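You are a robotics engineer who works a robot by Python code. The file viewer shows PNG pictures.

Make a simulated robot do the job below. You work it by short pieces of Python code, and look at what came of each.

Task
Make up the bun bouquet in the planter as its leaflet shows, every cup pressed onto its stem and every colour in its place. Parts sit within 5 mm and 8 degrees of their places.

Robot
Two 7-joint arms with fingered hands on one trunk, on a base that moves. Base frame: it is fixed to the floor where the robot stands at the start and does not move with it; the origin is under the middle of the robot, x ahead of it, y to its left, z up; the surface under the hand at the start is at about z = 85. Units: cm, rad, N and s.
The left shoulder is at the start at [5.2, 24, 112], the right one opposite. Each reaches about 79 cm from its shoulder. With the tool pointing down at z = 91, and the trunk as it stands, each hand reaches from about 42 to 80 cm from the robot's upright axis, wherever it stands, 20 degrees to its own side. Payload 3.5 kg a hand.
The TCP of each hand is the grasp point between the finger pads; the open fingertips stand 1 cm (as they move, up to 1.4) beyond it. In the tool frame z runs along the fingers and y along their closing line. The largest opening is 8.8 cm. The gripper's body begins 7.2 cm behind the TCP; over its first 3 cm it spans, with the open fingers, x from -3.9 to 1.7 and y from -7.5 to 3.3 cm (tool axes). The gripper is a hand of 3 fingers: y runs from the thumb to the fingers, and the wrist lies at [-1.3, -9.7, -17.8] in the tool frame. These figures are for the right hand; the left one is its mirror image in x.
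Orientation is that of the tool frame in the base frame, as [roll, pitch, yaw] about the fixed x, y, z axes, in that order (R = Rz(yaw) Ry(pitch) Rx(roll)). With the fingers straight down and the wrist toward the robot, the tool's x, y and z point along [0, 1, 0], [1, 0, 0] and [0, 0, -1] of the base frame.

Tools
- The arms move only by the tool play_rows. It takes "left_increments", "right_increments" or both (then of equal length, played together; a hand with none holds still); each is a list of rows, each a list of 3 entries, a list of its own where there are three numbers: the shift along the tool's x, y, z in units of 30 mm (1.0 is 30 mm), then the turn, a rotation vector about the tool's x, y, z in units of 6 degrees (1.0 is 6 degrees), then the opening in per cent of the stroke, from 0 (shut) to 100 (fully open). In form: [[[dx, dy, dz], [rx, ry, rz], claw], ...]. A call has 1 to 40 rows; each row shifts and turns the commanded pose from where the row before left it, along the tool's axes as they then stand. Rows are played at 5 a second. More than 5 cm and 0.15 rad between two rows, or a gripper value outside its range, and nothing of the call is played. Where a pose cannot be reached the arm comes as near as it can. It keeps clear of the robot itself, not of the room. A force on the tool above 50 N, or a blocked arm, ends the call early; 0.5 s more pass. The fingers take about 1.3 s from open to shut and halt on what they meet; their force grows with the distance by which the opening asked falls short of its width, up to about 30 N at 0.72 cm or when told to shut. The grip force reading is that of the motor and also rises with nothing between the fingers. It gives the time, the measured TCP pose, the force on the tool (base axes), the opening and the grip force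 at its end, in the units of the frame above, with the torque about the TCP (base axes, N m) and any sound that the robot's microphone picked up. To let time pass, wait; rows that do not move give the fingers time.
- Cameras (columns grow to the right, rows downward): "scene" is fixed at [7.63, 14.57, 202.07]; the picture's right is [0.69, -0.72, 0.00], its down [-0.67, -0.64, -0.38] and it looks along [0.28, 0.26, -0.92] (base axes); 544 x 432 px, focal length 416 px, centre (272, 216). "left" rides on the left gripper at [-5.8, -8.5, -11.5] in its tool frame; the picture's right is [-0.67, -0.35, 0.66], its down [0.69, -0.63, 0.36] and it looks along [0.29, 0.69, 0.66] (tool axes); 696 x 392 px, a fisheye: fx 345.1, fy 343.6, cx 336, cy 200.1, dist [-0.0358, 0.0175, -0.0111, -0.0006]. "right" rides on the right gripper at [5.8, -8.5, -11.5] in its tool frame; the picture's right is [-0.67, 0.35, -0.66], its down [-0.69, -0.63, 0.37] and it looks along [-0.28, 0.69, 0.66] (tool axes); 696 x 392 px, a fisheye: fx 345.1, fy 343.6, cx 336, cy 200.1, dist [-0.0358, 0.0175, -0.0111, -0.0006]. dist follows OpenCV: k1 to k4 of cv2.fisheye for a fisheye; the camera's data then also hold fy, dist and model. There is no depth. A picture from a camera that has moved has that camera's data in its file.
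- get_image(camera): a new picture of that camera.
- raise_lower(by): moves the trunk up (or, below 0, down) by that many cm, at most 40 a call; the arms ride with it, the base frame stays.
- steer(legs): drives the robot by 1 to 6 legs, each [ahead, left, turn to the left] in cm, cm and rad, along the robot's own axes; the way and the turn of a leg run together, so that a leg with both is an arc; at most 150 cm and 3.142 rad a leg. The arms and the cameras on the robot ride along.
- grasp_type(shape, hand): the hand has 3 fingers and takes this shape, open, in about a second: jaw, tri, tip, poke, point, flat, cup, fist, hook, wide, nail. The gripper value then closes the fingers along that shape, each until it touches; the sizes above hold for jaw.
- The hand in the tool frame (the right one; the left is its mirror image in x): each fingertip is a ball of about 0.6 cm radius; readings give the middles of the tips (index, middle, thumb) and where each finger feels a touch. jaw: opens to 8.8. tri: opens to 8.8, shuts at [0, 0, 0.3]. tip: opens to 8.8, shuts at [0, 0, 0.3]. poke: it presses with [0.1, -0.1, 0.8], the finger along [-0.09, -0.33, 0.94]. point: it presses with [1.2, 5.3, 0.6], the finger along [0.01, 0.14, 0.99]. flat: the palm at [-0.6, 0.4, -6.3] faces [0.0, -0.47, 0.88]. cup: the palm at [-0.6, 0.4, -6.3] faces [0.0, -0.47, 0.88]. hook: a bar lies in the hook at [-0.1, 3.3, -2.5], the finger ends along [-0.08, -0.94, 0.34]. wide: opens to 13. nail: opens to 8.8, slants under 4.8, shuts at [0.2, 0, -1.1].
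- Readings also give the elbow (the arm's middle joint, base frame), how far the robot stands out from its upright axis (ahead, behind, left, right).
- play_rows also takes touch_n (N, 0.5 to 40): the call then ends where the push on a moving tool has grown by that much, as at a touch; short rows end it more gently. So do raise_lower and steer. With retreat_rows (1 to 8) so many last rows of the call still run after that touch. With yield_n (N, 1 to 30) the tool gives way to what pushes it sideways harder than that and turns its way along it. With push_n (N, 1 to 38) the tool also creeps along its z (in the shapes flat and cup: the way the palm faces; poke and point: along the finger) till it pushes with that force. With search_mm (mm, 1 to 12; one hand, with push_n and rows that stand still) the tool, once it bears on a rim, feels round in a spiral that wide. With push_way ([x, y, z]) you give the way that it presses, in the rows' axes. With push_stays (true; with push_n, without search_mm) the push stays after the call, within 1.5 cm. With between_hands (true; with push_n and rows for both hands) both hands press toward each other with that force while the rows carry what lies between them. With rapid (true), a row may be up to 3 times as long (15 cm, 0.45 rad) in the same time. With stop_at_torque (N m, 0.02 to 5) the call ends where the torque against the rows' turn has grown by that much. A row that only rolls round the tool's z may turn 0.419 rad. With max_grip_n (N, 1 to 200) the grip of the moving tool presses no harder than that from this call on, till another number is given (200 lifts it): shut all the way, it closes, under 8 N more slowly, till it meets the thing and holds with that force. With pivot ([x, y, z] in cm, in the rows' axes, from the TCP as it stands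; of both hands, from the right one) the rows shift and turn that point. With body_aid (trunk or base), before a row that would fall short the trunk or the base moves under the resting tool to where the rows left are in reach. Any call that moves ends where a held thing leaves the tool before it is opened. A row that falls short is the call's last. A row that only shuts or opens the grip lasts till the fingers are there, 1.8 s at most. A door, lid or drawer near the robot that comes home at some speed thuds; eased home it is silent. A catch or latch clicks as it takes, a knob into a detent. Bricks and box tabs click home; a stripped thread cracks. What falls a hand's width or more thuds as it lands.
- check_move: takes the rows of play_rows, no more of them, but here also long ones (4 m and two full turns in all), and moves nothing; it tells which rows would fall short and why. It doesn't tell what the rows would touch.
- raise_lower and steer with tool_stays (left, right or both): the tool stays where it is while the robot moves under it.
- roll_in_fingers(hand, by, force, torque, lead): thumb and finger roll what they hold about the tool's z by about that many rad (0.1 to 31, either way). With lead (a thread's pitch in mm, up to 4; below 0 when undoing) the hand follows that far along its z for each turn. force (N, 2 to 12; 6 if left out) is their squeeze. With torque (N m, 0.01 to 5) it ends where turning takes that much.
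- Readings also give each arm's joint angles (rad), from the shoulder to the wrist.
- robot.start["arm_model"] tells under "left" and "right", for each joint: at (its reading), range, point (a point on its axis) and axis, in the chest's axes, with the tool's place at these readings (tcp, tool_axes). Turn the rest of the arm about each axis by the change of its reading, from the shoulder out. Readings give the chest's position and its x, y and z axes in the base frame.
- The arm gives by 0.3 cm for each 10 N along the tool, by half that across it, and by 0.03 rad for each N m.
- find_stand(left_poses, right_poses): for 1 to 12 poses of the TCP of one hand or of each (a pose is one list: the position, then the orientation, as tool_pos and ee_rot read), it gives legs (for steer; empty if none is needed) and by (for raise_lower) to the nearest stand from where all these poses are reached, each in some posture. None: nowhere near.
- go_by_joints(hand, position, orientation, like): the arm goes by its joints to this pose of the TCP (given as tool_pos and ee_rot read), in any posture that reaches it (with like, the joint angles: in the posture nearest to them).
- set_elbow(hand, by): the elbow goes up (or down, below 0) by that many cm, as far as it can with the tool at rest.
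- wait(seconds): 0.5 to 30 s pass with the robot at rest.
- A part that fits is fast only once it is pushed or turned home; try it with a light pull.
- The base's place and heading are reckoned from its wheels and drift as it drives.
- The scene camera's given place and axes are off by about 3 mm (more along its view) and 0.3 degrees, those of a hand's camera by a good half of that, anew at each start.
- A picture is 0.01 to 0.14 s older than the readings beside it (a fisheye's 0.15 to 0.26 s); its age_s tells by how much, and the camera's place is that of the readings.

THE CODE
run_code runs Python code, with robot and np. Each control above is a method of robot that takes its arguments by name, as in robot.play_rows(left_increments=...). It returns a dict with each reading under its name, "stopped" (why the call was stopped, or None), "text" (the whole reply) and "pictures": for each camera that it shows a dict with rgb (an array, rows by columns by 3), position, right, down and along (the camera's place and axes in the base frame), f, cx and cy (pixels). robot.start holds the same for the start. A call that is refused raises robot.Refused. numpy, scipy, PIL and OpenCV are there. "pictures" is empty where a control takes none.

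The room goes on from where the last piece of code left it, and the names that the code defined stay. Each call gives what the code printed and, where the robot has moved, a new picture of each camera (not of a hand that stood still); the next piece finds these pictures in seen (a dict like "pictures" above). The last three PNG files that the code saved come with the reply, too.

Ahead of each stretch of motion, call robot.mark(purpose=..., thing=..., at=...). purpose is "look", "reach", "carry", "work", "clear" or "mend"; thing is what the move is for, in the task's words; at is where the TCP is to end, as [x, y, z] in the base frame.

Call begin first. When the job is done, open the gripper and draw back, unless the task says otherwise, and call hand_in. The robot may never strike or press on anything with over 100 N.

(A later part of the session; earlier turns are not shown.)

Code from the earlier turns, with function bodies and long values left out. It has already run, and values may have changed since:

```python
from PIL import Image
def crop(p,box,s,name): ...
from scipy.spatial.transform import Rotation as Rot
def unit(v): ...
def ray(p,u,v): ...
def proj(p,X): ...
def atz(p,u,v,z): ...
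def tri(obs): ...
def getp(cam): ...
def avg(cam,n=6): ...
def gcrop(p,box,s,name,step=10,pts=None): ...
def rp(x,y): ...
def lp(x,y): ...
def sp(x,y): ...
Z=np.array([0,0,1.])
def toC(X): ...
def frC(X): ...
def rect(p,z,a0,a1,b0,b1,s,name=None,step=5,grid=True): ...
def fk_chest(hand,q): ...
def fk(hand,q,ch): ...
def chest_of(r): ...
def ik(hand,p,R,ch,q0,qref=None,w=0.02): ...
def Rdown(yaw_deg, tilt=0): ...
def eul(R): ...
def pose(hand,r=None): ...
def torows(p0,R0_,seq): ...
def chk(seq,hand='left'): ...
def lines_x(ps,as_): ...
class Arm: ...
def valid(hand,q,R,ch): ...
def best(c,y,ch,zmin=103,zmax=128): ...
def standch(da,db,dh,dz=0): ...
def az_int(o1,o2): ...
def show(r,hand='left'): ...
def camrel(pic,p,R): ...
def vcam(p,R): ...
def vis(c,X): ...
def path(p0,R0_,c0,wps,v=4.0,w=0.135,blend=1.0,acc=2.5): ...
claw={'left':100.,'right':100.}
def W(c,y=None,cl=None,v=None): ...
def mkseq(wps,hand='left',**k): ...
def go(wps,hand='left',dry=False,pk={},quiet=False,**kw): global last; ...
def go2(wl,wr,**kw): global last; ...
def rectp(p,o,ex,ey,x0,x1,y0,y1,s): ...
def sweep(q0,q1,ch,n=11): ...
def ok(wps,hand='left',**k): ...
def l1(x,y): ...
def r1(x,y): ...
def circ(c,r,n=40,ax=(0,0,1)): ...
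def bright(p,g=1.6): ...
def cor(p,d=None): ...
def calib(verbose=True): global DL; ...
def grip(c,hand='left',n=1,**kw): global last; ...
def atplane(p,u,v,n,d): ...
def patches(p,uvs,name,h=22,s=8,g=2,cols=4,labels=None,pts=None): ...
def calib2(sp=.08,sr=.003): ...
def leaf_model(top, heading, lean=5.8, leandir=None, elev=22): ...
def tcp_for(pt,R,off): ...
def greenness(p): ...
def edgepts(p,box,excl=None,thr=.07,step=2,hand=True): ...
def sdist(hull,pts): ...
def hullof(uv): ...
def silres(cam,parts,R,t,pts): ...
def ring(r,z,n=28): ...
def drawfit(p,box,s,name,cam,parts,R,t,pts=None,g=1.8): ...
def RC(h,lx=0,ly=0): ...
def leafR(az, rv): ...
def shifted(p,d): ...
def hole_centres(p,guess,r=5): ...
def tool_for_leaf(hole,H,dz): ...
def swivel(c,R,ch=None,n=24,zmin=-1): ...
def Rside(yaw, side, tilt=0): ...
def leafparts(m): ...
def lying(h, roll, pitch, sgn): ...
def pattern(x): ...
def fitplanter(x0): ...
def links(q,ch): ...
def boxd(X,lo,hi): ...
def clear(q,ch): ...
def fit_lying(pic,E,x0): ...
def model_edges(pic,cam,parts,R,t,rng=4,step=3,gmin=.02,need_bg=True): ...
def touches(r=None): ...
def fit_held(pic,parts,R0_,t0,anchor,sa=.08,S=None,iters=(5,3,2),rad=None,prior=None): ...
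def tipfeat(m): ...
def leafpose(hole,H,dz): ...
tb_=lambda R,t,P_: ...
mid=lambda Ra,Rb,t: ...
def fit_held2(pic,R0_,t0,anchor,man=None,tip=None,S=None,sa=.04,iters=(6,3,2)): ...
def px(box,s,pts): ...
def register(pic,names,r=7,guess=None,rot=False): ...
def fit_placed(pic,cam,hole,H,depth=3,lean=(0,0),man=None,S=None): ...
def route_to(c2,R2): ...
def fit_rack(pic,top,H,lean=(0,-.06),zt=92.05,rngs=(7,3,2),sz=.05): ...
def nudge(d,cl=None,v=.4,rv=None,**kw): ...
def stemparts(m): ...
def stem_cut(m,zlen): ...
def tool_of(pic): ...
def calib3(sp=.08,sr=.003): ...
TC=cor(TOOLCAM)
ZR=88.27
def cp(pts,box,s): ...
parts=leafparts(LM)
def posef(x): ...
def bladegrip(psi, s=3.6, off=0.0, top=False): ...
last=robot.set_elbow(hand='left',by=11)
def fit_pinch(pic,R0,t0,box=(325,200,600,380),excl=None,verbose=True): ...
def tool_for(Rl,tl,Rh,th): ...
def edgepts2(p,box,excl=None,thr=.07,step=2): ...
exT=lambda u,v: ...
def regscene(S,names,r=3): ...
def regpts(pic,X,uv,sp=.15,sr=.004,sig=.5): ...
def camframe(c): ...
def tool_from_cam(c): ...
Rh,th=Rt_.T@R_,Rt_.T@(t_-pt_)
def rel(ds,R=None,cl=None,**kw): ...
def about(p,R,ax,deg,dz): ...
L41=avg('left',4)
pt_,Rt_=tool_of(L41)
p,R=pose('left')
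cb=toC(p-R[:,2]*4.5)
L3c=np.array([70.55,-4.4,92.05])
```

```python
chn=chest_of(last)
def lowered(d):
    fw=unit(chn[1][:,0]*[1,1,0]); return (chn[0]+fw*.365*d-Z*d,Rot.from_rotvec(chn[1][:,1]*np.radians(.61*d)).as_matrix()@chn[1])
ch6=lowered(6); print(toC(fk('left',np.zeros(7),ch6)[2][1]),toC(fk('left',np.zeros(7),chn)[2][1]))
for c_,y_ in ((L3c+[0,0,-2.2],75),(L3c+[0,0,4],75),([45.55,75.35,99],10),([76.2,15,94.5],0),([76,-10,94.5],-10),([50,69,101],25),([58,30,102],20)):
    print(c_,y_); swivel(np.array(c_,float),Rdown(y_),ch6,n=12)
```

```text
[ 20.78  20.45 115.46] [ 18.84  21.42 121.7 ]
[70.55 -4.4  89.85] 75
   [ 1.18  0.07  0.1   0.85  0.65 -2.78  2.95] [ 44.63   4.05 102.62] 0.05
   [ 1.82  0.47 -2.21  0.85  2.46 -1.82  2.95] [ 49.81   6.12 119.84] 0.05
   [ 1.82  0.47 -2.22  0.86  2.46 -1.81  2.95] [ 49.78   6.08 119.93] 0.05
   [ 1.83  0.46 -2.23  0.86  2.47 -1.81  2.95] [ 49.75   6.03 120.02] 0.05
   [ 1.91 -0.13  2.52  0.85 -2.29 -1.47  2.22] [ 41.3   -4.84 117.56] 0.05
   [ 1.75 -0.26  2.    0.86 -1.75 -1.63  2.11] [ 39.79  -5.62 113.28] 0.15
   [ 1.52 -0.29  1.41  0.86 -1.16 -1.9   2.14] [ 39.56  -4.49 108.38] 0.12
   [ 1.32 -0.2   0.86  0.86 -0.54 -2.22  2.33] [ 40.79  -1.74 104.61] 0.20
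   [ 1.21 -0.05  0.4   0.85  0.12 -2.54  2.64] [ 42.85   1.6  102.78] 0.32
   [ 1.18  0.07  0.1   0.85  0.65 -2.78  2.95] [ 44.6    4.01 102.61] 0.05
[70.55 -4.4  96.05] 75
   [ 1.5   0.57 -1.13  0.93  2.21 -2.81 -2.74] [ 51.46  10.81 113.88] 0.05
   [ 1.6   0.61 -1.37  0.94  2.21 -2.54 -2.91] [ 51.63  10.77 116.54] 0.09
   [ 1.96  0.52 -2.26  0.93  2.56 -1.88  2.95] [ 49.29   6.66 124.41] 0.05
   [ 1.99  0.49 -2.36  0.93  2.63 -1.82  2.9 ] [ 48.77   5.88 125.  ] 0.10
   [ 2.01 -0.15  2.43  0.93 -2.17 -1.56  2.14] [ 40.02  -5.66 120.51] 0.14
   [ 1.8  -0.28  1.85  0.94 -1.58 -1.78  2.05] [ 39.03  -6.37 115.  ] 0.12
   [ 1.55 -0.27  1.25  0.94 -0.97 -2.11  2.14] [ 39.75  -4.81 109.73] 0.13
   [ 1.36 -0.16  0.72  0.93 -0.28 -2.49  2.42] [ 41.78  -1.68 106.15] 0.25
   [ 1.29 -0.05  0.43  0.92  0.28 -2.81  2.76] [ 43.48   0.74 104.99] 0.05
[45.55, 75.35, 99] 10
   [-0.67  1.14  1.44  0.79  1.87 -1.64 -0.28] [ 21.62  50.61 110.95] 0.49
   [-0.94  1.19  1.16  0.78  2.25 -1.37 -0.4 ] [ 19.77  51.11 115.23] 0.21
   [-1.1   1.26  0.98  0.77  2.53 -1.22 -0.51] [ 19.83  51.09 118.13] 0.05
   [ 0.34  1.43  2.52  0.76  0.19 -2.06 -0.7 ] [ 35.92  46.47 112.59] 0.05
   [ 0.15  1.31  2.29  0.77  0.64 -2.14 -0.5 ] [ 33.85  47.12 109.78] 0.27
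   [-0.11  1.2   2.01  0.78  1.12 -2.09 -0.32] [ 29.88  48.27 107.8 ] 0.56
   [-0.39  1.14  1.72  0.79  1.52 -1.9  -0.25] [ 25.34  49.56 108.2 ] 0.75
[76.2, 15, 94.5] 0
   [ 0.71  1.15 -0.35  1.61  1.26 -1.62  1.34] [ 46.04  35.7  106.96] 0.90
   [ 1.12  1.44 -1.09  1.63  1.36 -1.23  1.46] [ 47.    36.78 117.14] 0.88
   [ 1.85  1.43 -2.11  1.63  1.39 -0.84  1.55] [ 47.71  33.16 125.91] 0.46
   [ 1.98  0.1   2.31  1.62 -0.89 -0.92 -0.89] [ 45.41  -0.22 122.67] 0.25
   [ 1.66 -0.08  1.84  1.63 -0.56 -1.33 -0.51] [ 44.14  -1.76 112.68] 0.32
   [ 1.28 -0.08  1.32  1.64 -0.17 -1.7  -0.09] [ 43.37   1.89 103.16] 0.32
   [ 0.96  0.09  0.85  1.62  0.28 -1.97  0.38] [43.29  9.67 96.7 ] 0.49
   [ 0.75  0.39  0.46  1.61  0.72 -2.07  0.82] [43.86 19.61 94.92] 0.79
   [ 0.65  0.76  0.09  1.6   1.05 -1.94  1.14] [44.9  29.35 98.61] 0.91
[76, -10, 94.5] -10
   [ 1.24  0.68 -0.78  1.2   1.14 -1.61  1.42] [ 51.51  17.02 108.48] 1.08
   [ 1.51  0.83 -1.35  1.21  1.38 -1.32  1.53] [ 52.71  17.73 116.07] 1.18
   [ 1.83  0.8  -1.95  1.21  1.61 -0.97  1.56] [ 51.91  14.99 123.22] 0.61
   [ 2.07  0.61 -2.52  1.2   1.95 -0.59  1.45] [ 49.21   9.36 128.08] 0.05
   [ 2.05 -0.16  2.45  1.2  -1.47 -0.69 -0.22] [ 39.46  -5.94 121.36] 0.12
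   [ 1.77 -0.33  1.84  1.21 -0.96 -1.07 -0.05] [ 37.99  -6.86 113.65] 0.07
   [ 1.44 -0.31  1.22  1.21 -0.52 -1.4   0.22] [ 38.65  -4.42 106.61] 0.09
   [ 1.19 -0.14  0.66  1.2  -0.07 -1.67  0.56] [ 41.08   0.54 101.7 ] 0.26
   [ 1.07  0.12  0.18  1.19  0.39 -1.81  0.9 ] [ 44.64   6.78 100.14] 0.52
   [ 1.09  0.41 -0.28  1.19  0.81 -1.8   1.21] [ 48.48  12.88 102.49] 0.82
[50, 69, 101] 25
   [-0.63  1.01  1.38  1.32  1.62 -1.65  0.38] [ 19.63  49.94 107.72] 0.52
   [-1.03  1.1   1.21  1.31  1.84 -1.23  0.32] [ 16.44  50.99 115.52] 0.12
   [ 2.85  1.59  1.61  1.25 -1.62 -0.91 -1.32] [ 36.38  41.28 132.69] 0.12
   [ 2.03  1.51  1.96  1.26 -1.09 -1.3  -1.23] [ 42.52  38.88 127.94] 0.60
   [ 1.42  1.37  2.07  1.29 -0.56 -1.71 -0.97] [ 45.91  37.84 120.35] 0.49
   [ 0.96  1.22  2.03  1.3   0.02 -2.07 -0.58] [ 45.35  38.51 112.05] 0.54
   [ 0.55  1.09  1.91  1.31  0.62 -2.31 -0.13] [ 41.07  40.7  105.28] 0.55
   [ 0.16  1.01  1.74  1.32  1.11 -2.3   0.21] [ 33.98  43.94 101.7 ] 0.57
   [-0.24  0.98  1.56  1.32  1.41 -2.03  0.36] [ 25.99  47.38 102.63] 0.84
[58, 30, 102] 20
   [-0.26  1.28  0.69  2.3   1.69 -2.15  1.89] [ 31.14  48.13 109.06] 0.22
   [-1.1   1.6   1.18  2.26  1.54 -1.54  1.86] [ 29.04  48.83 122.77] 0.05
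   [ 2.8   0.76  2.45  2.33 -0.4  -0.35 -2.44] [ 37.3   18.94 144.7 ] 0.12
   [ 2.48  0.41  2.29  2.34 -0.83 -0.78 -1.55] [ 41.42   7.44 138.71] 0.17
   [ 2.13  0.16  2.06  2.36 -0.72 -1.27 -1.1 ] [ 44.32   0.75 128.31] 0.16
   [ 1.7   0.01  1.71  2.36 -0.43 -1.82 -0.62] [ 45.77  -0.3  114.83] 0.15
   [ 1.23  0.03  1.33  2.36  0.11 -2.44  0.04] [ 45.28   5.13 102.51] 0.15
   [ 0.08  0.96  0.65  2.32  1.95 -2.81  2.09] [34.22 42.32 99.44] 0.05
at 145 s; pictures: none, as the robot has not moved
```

```python
R2_=Rdown(35); wp=[(cb,R,26,1.6),(cb+[3,-3,6],mid(R,R2_,.12),30),([48,52,106],mid(R,R2_,.4),35),([60,31,108],R2_,42)]
robot.mark(purpose='clear',thing='leaf 2; on toward leaf 3',at=[float(v) for v in frC([60,31,108])])
go(wp)
print(clear(np.array(last['left_joint angles']),chest_of(last)))
```

```text
t 148.9 stopped: None | C [ 59.94  30.99 108.04] yaw 35.1 z [ 0.01  0.   -1.  ] F [-0.09 -0.6  -0.3 ] T [0.01 0.01 0.  ] open 3.5 grip 0.1
   q [ 2.6   0.63  2.56  2.2  -0.19 -0.18 -2.35] elbow [ 37.77  15.35 149.41] tips [[-0.53, 2.39, 0.32], [0.93, 2.35, 0.49], [0.03, -2.5, 0.22]]
   > left joints allow a turn about the tool's z of: [0.698, -0.175]
8.6 fore-shelf
at 149 s; pictures: scene, left
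```

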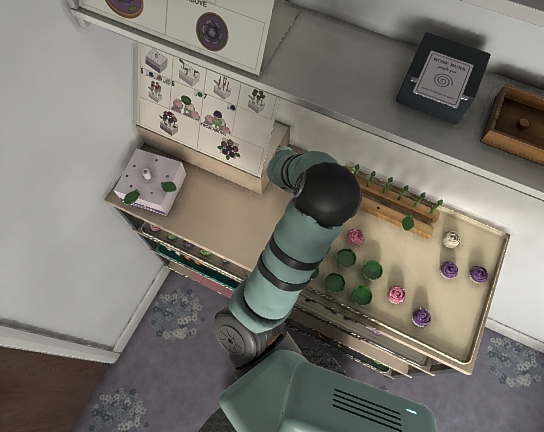

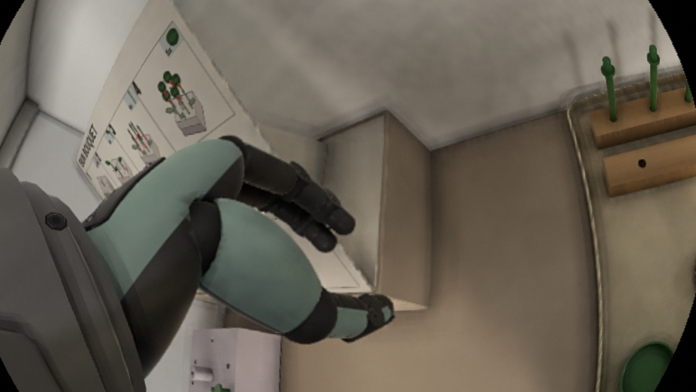

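```python
robot.mark(purpose='reach',thing='leaf 3 in the rack',at=[float(v) for v in frC(L3c+[0,0,-1.7])])
last=robot.raise_lower(by=-6); show(last); print(toC(fk('left',np.zeros(7),chest_of(last))[2][1]))
S19=avg('scene',12); cS=regscene(S19,['B','BR','FR','BL','lL','FL'])
gcrop(bright(S19,1.3),(108,150,188,222),12,'b.png')
for y_ in (80,75,70):
    wp=[([66,12,100],Rdown(y_-15),45),(L3c+[0,0,4],Rdown(y_),45),(L3c+[0,0,-1.7],Rdown(y_),45,1.5)]
    print(y_,end=' '); go(wp,dry=True)
```

```text
t 150.2 stopped: None | C [ 59.7   30.85 102.25] yaw 35.0 z [ 0.  0. -1.] F [-0.06 -0.19  0.1 ] T [ 0.01  0.02 -0.04] open 3.5 grip 0.0
   q [ 2.58  0.49  2.41  2.27 -0.83 -0.36 -1.56] elbow [ 39.57  10.05 141.19] tips [[-0.53, 2.39, 0.32], [0.93, 2.35, 0.49], [0.03, -2.5, 0.22]]
[ 20.65  20.55 115.48]
scene shift [0.08 0.12] res [ 0.01  0.09  0.12  0.04  0.32 -0.15 -0.24  0.07 -0.1  -0.04 -0.12 -0.  ]
80 15 rows: left hand would fall short: row 3, 4, 5, 6, 7, 8, 9, 10, 11, 12, 13, 14, 15 (row 3: the arm would meet the robot's body; short by 1.7 cm and 0.052 rad; another posture of the arm reaches the last pose; with body_aid the robot looks for a place from which the rows are in reach)
75 15 rows: left hand would fall short: row 3, 4, 5, 6, 7, 8, 9, 10, 11, 12, 13, 14, 15 (row 3: the arm would meet the robot's body; short by 1.2 cm and 0.017 rad; another posture of the arm reaches the last pose; with body_aid the robot looks for a place from which the rows are in reach)
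70 15 rows: left hand would fall short: row 3, 4, 5, 6, 7, 8, 9, 10, 11, 12, 13, 14, 15 (row 3: the arm would meet the robot's body; short by 1.0 cm and 0.017 rad; another posture of the arm reaches the last pose; with body_aid the robot looks for a place from which the rows are in reach)
at 150 s; pictures: scene, right, left, b.png
```

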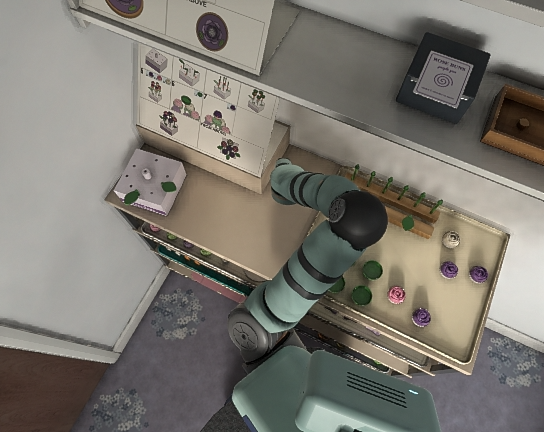

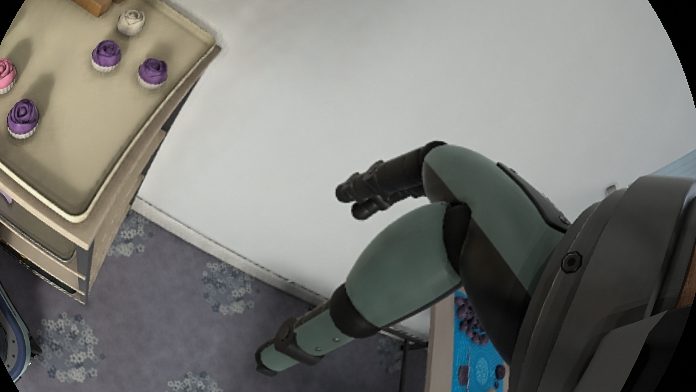

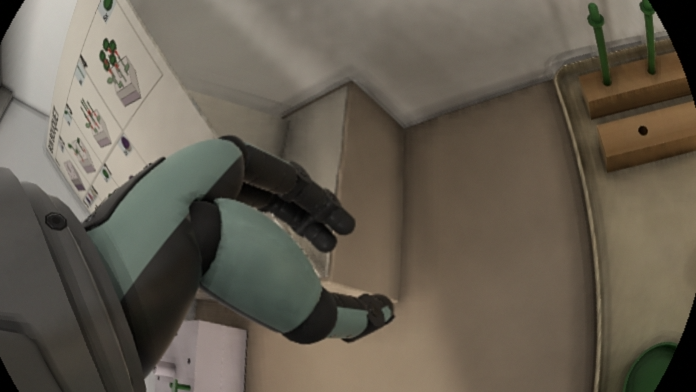

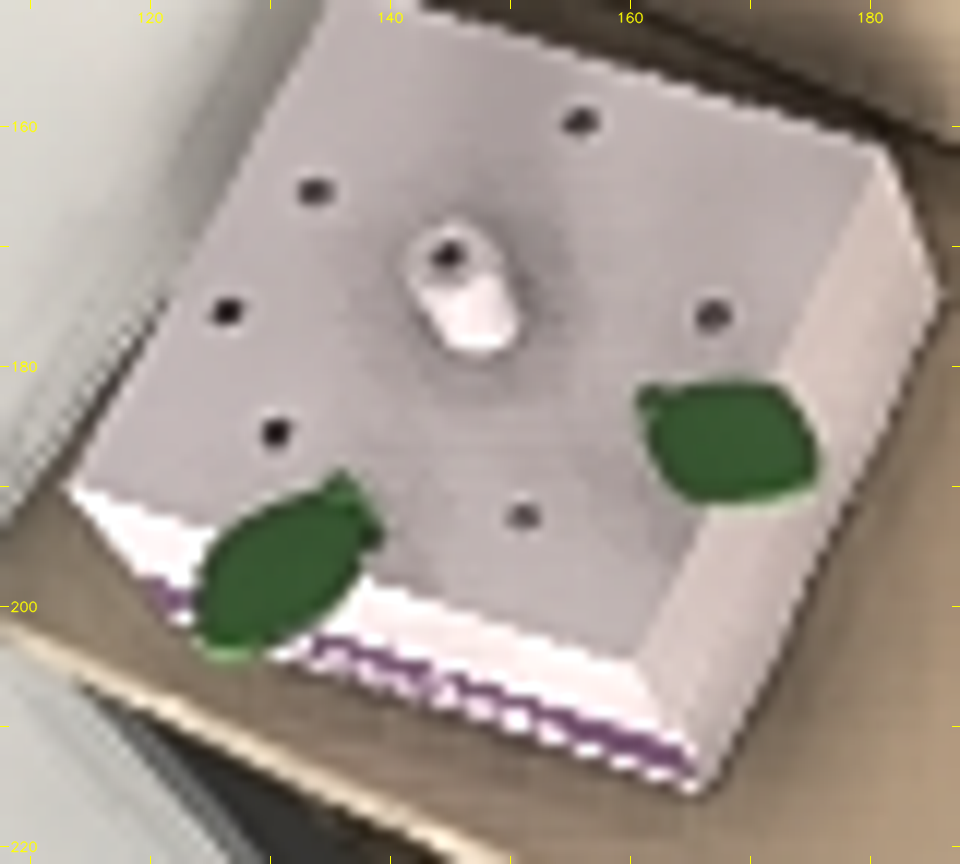

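```python
last=robot.set_elbow(hand='left',by=-30); show(last)
for y_ in (80,75):
    wp=[([66,12,100],Rdown(y_-15),45),(L3c+[0,0,4],Rdown(y_),45),(L3c+[0,0,-1.7],Rdown(y_),45,1.5)]
    print(y_,end=' '); go(wp,dry=True)
```

```text
t 151.9 stopped: None | C [ 59.79  30.81 101.93] yaw 34.8 z [ 0.  0. -1.] F [ 0.49  1.21 -0.8 ] T [ 0.    0.01 -0.02] open 3.5 grip 0.0
   q [ 1.56 -0.05  1.56  2.3  -0.54 -1.75 -0.26] elbow [ 44.79   0.06 110.57] tips [[-0.53, 2.39, 0.32], [0.93, 2.35, 0.49], [0.03, -2.5, 0.22]]
80 15 rows: every row is in reach
75 15 rows: every row is in reach
at 152 s; pictures: scene
```

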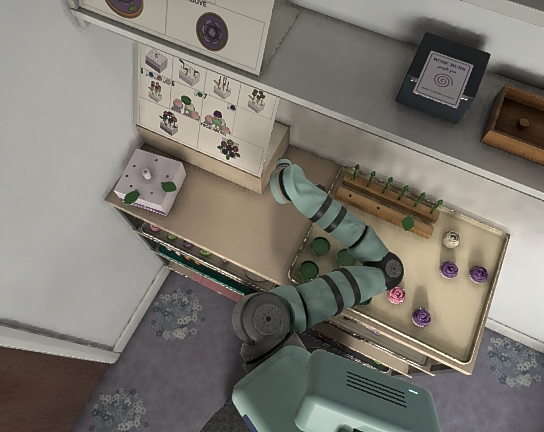

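```python
go([([66,12,100],Rdown(63),45),(L3c+[-.2,0,3],Rdown(79),48)])
L42=avg('left',6)
x3,E=fit_rack(L42,L3c,180)
drawfit(L42,(260,120,520,340),4.5,'a.png',cor(L42),parts,RC(*x3[3:]),frC(x3[:3]),E,1.5)
```

```text
t 155.9 stopped: None | C [70.59 -4.23 95.26] yaw 79.3 z [ 0. -0. -1.] F [0.37 0.51 0.2 ] T [ 0.03  0.01 -0.01] open 4.06 grip 0.0
   q [ 1.31 -0.06  0.48  0.87  0.25 -2.81  2.84] elbow [ 43.38   0.78 105.63] tips [[-0.49, 2.52, 0.42], [0.79, 2.65, 0.41], [0.07, -2.8, 0.2]]
   > left joints allow a turn about the tool's z of: [3.665, -0.175]
top [70.17 -4.35 92.05] heading 178.8 lean [ 0.88 -2.5 ] n 52 rms 0.60
at 156 s; pictures: scene, left, a.png
```

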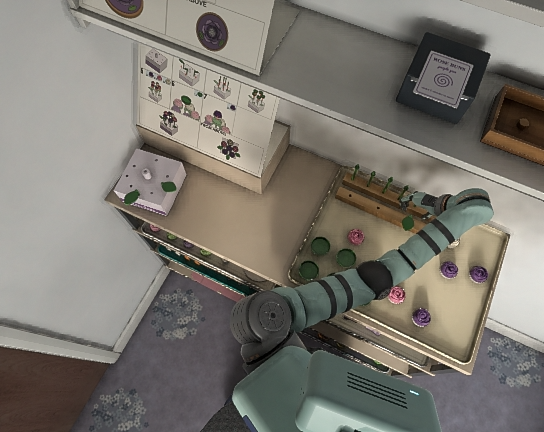

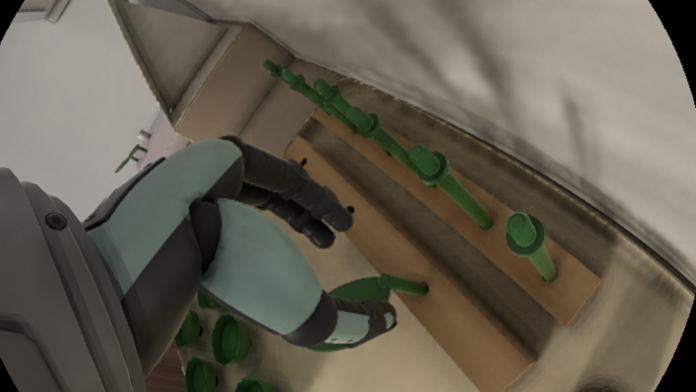

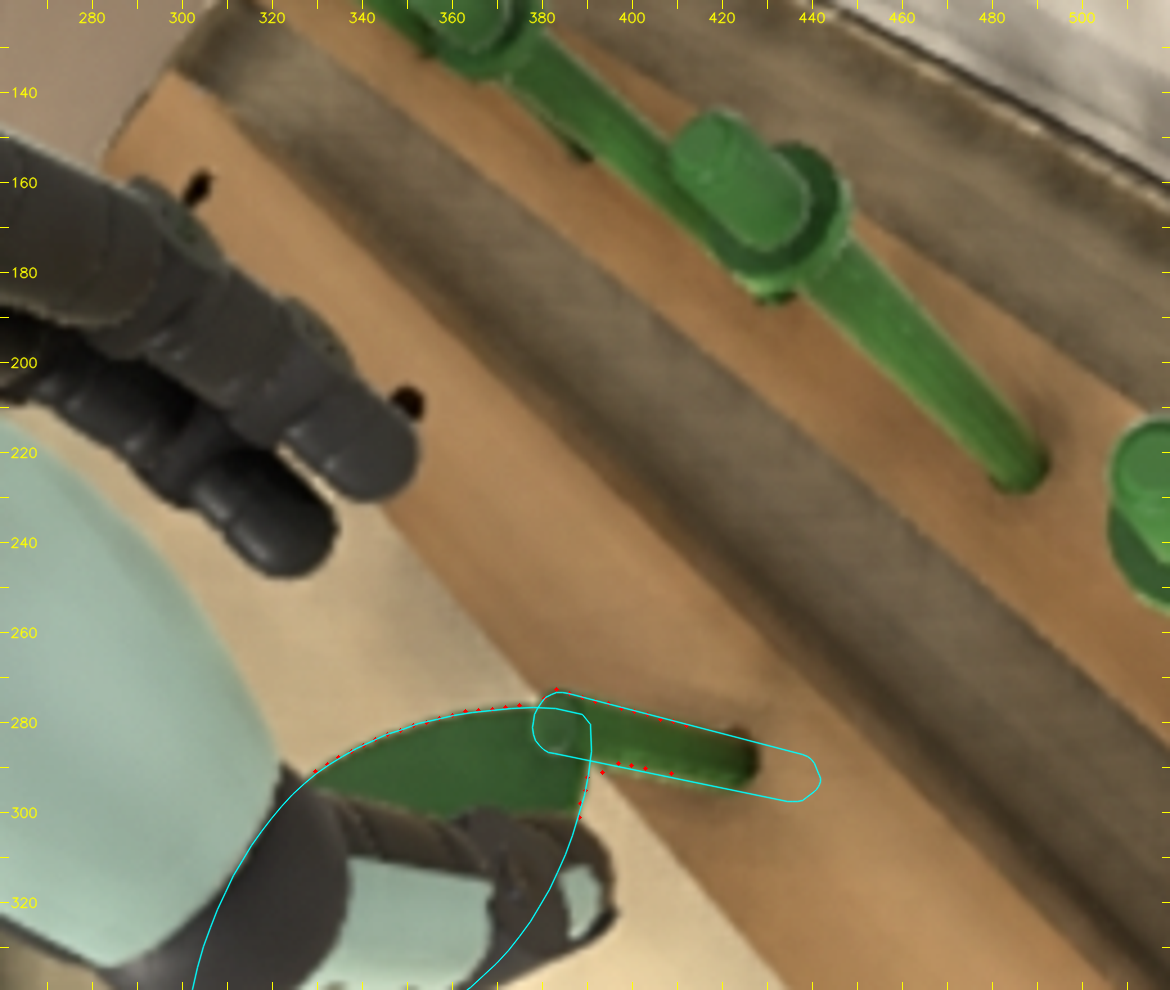

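```python
def relto(pic,ctarget):
    """target given in the picture's frame -> target for go(), relative to the pose reading"""
    return np.array(ctarget)+toC(pose('left')[0]-tool_of(pic)[0])
Rl3=RC(*x3[3:]); pt3=toC(frC(x3[:3])-Rl3[:,2]*1.9); Rk=pose('left')[1]
ct=relto(L42,tcp_for(pt3,Rk,[.17,.1,.33])); print(pt3,ct)
go([(ct+[0,0,1.5],Rk,36,1.5),(ct,Rk,30,1.)])
L43=avg('left',4)
drawfit(L43,(260,150,520,340),4.5,'a.png',cor(L43),parts,Rl3,frC(x3[:3]),None,1.5)
x3b,E=fit_rack(L43,x3[:3],x3[3],lean=x3[4:],rngs=(5,3))
pt_,Rt_=tool_of(L43); print('stalk in tool',Rt_.T@(frC(x3b[:3])-RC(*x3b[3:])[:,2]*1.9-pt_),Rt_.T@(frC(pt3)-pt_))
```

```text
[70.26 -4.32 90.15] [70.46 -4.17 90.52]
t 157.4 stopped: None | C [70.43 -4.34 90.67] yaw 79.3 z [ 0. -0. -1.] F [-0.6  -0.23  0.1 ] T [ 0.04 -0.02  0.01] open 2.52 grip 0.0
   q [ 1.23 -0.04  0.4   0.83  0.24 -2.67  2.81] elbow [ 43.52   1.95 103.76] tips [[-0.51, 1.95, 0.35], [0.86, 1.91, 0.3], [0.06, -1.95, 0.22]]
   > left joints allow a turn about the tool's z of: [3.665, -0.175]
top [70.21 -4.34 91.99] heading 179.1 lean [ 0.78 -2.9 ] n 59 rms 0.73
stalk in tool [0.25 0.18 0.6 ] [0.29 0.16 0.54]
at 157 s; pictures: scene, left, a.png
```

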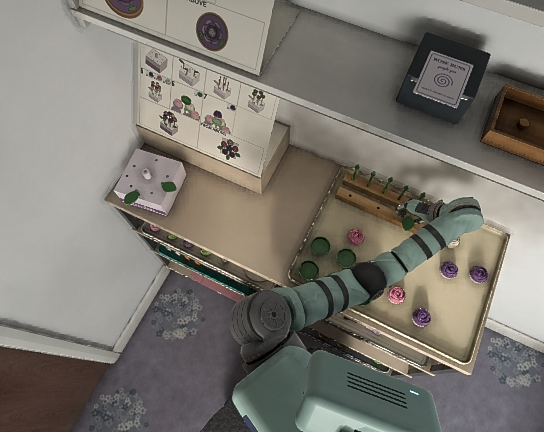

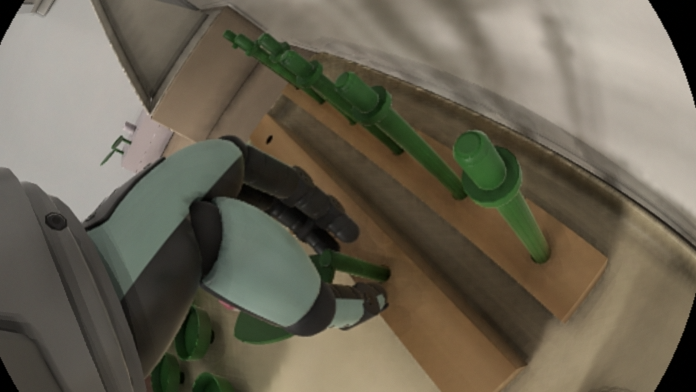

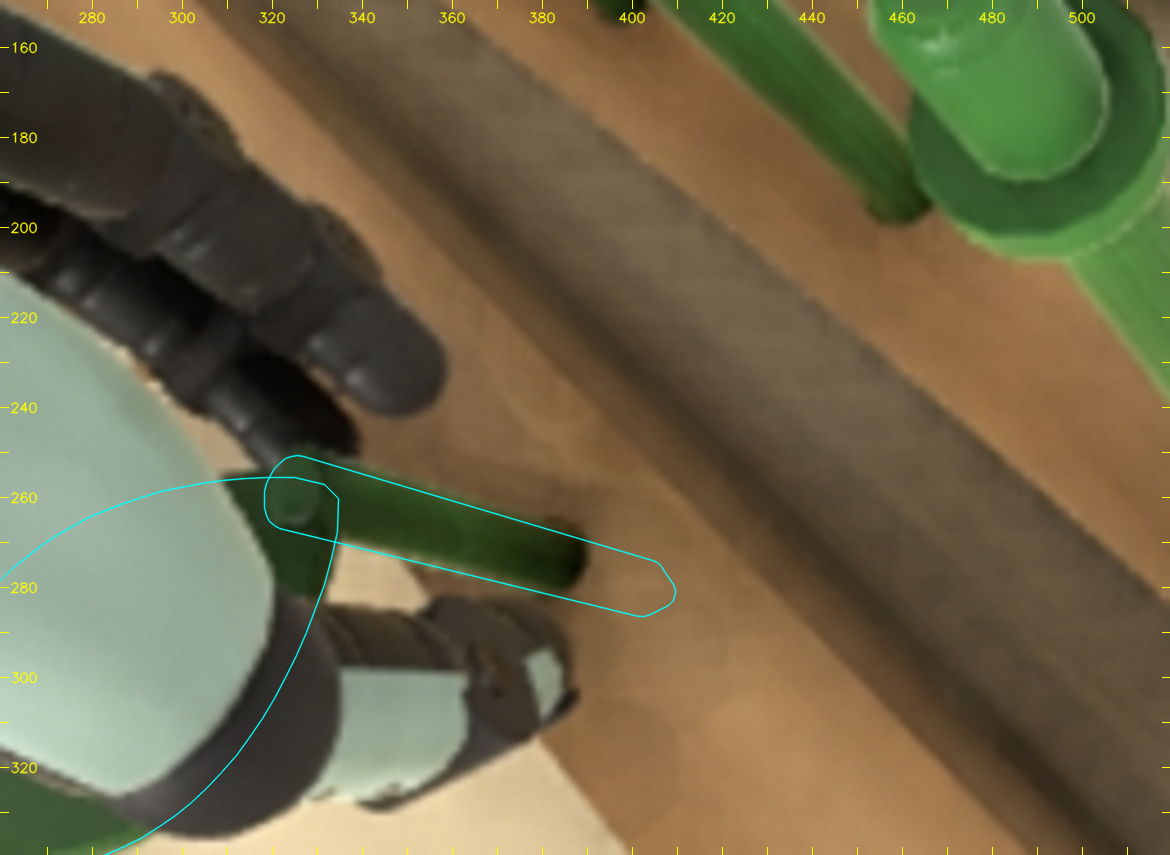

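```python
last=robot.play_rows(left_increments=[[[0.02,0.02,.1],[0,0,0],20],[[0,0,0],[0,0,0],10],[[0,0,0],[0,0,0],2.5],[[0,0,0],[0,0,0],2.5]]); claw['left']=2.5; show(last)
L44=avg('left',4)
drawfit(L44,(260,150,520,340),4.5,'a.png',cor(L44),parts,RC(*x3b[3:]),frC(x3b[:3]),None,1.5)
```

```text
t 159.4 stopped: None | C [70.3  -4.34 90.4 ] yaw 79.3 z [ 0. -0. -1.] F [-0.82 -2.57 -0.2 ] T [-0.01  0.03 -0.02] open 0.55 grip 16.3
   q [ 1.22 -0.04  0.4   0.84  0.24 -2.67  2.81] elbow [ 42.93   1.87 103.29] tips [[-0.53, 0.02, -0.12], [0.86, 0.52, 0.11], [0.09, 0.2, -0.15]]
   > left_touch: [[-0.15, 0.99, -0.98], [0.62, 1.03, -0.15], [0.02, 0.38, -0.15]]
   > left joints allow a turn about the tool's z of: [3.665, -0.175]
at 160 s; pictures: scene, left, a.png
```

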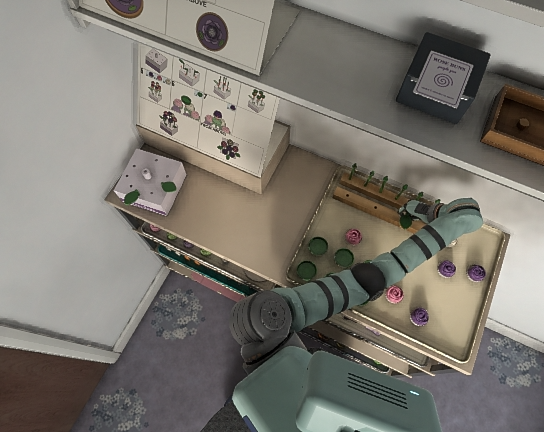

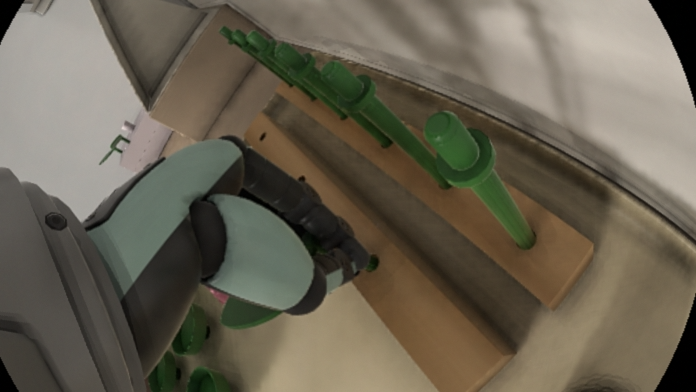

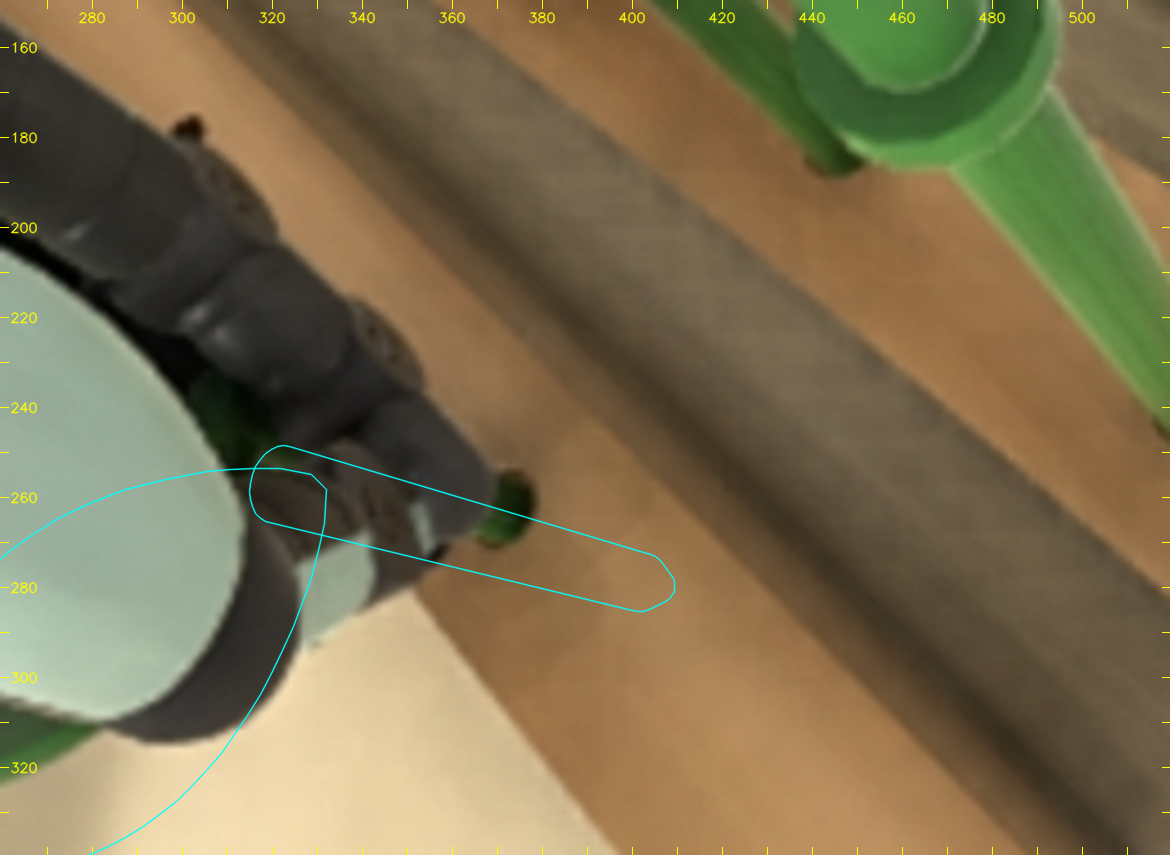

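```python
robot.mark(purpose='mend',thing='leaf 3: free its stalk from between the fingers',at=[float(v) for v in pose('left')[0]])
last=robot.play_rows(left_increments=[[[0,-.1,0],[0,0,0],2.5],[[0,-.1,0],[0,0,0],9],[[0,0,0],[0,0,0],9],[[0,0,0],[0,0,0],9]],max_grip_n=1.5); claw['left']=9; show(last)
L45=avg('left',4)
gcrop(bright(L45,1.8),(220,150,520,340),4,'a.png')
pt_,Rt_=tool_of(L45)
for pic in (L43,L44,L45):
    print(toC(tool_of(pic)[0]))
```

```text
t 160.8 stopped: None | C [70.29 -4.88 90.54] yaw 79.3 z [ 0. -0. -1.] F [-0.64  0.62 -0.4 ] T [0.01 0.01 0.03] open 0.79 grip 0.1
   q [ 1.24 -0.04  0.4   0.82  0.23 -2.66  2.82] elbow [ 43.19   1.36 103.83] tips [[-0.51, 0.44, 0.14], [1.01, 0.83, 0.16], [0.19, -0.24, -0.14]]
   > left_touch: [[-0.17, 1.34, -0.88], [0.59, 1.37, -0.14], -]
   > left joints allow a turn about the tool's z of: [3.665, -0.175]
[70.51 -4.53 90.69]
[70.46 -4.39 90.29]
[70.21 -4.99 90.39]
at 161 s; pictures: scene, left, a.png
```

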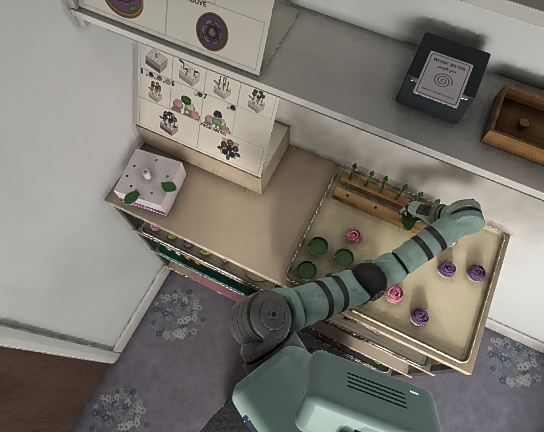

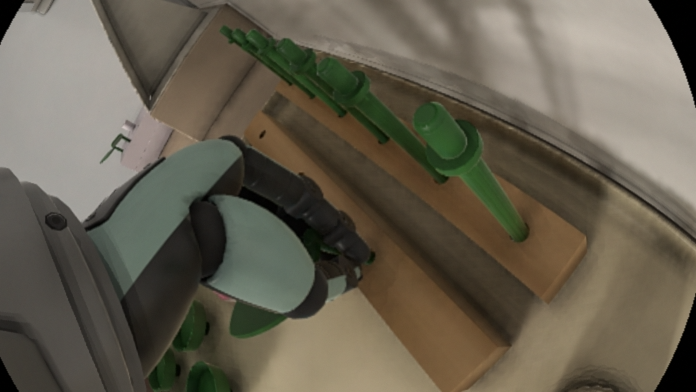

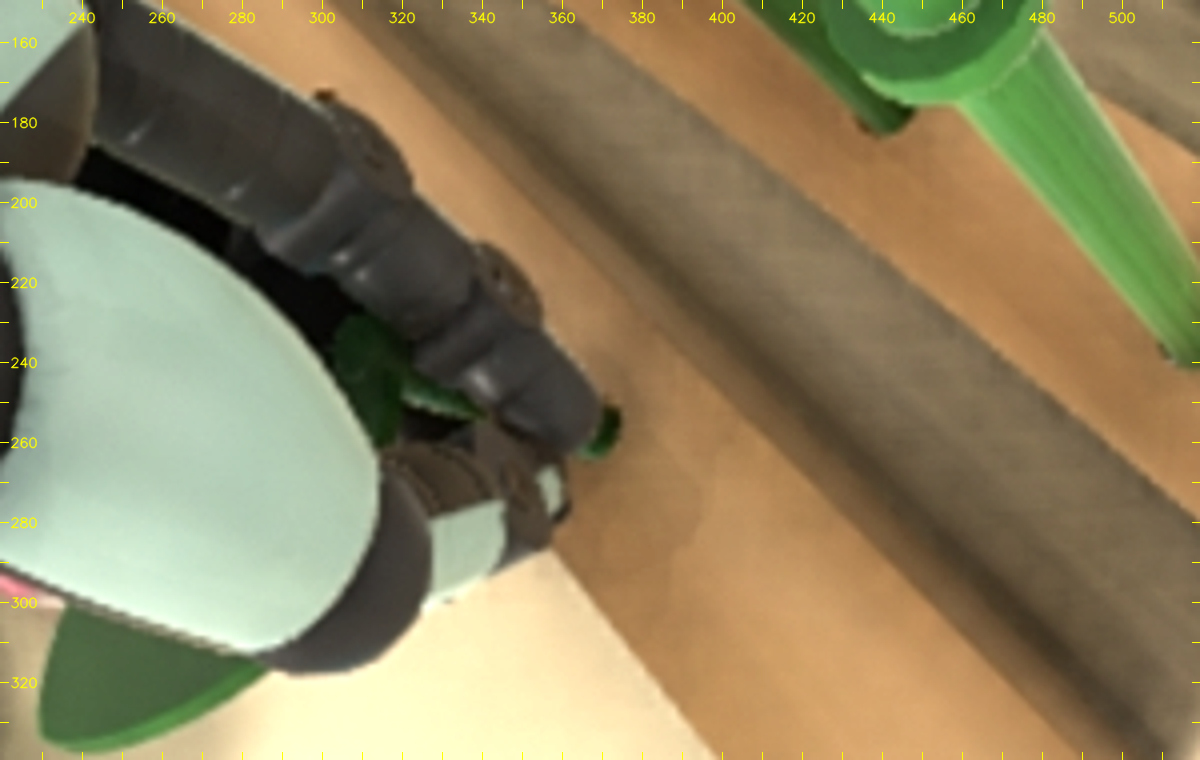

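```python
def rackpos(pic):
    c=cor(pic); out=[]
    return c
rows=[[[0,.25/3/12,.45/3/12],[0,0,0],9+3.6*(1+i//4)] for i in range(12)]
last=robot.play_rows(left_increments=rows); claw['left']=rows[-1][2]; show(last)
L46=avg('left',4)
gcrop(bright(L46,1.8),(220,150,620,340),3,'a.png')
for pic in (L45,L46): rect(cor(pic),ZR,66,80,-15,2,40,'t%d.png'%(pic is L46),step=2)
Image.fromarray(np.hstack([np.array(Image.open('t0.png')),np.array(Image.open('t1.png'))])).save('b.png')
```

```text
t 163.8 stopped: None | C [70.28 -4.68 90.27] yaw 79.3 z [ 0.01 -0.   -1.  ] F [ 0.3  -3.03  5.8 ] T [ 0.06 -0.05 -0.01] open 1.99 grip 0.1
   q [ 1.23 -0.04  0.39  0.83  0.23 -2.65  2.81] elbow [ 43.01   1.86 103.46] tips [[-0.43, 1.69, 0.4], [0.9, 1.82, 0.37], [0.06, -1.47, 0.25]]
   > left_touch: [[-0.15, 1.77, 0.8], [0.61, 1.86, 0.48], -]
   > left joints allow a turn about the tool's z of: [3.665, -0.175]
at 164 s; pictures: scene, left, t0.png, t1.png, b.png
```

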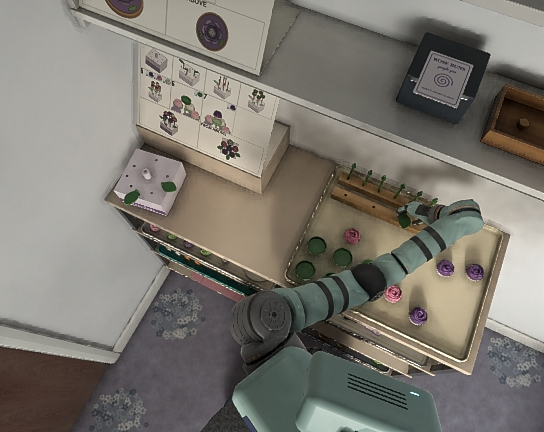

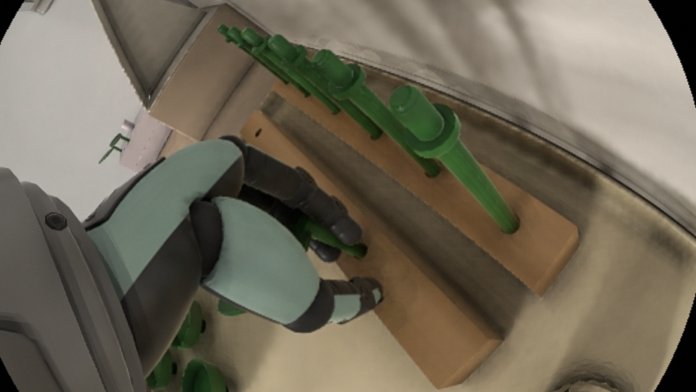

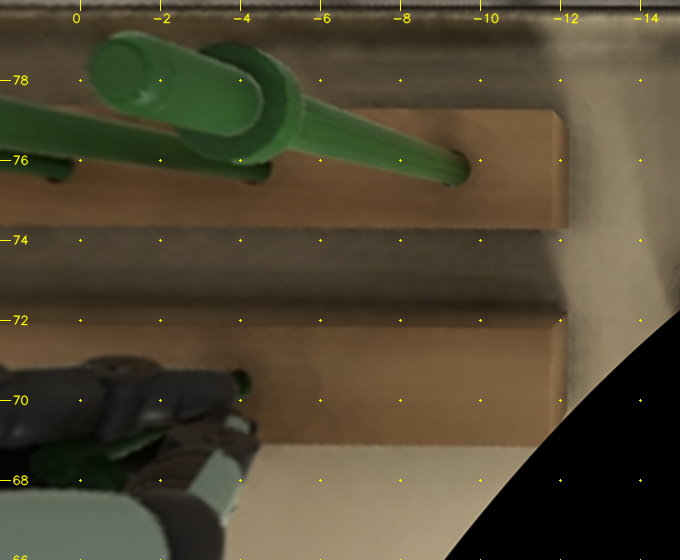

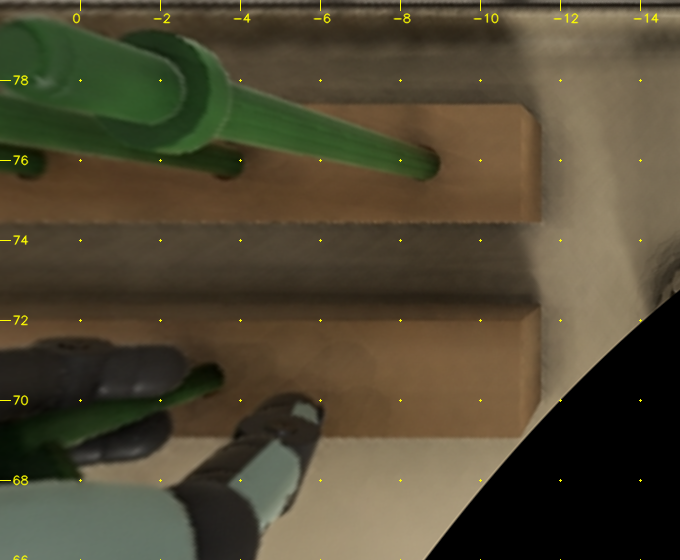

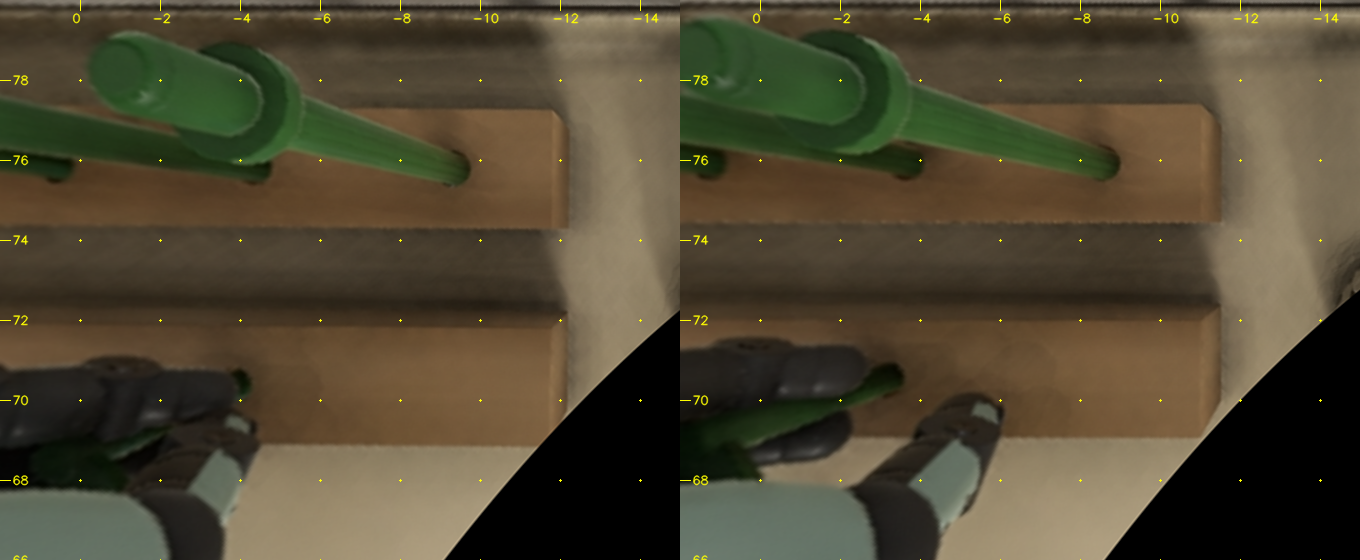

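```python
rows=[[[0,.65/3/8,.8/3/8],[0,0,0],claw['left']] for i in range(8)]
last=robot.play_rows(left_increments=rows); show(last)
L47=avg('left',4)
gcrop(bright(L47,1.8),(220,150,620,340),3,'a.png')
for pic in (L46,L47): rect(cor(pic),ZR,66,80,-15,2,40,'t%d.png'%(pic is L47),step=2)
Image.fromarray(np.hstack([np.array(Image.open('t0.png')),np.array(Image.open('t1.png'))])).save('b.png')
gcrop(bright(L47,1.8),(260,180,440,320),6,'a.png')
```

```text
t 165.8 stopped: None | C [70.37 -3.82 89.38] yaw 79.4 z [ 0. -0. -1.] F [0.52 0.99 2.6 ] T [ 0.06 -0.04  0.02] open 1.85 grip 0.1
   q [ 1.2  -0.04  0.38  0.84  0.23 -2.63  2.79] elbow [ 43.16   2.42 102.89] tips [[-0.29, 1.7, 0.4], [0.86, 1.59, 0.4], [0.06, -1.47, 0.25]]
   > left_touch: [[-0.63, 1.94, 1.14], -, -]
   > left joints allow a turn about the tool's z of: [3.665, -0.175]
at 166 s; pictures: scene, left, t1.png, b.png, a.png
```

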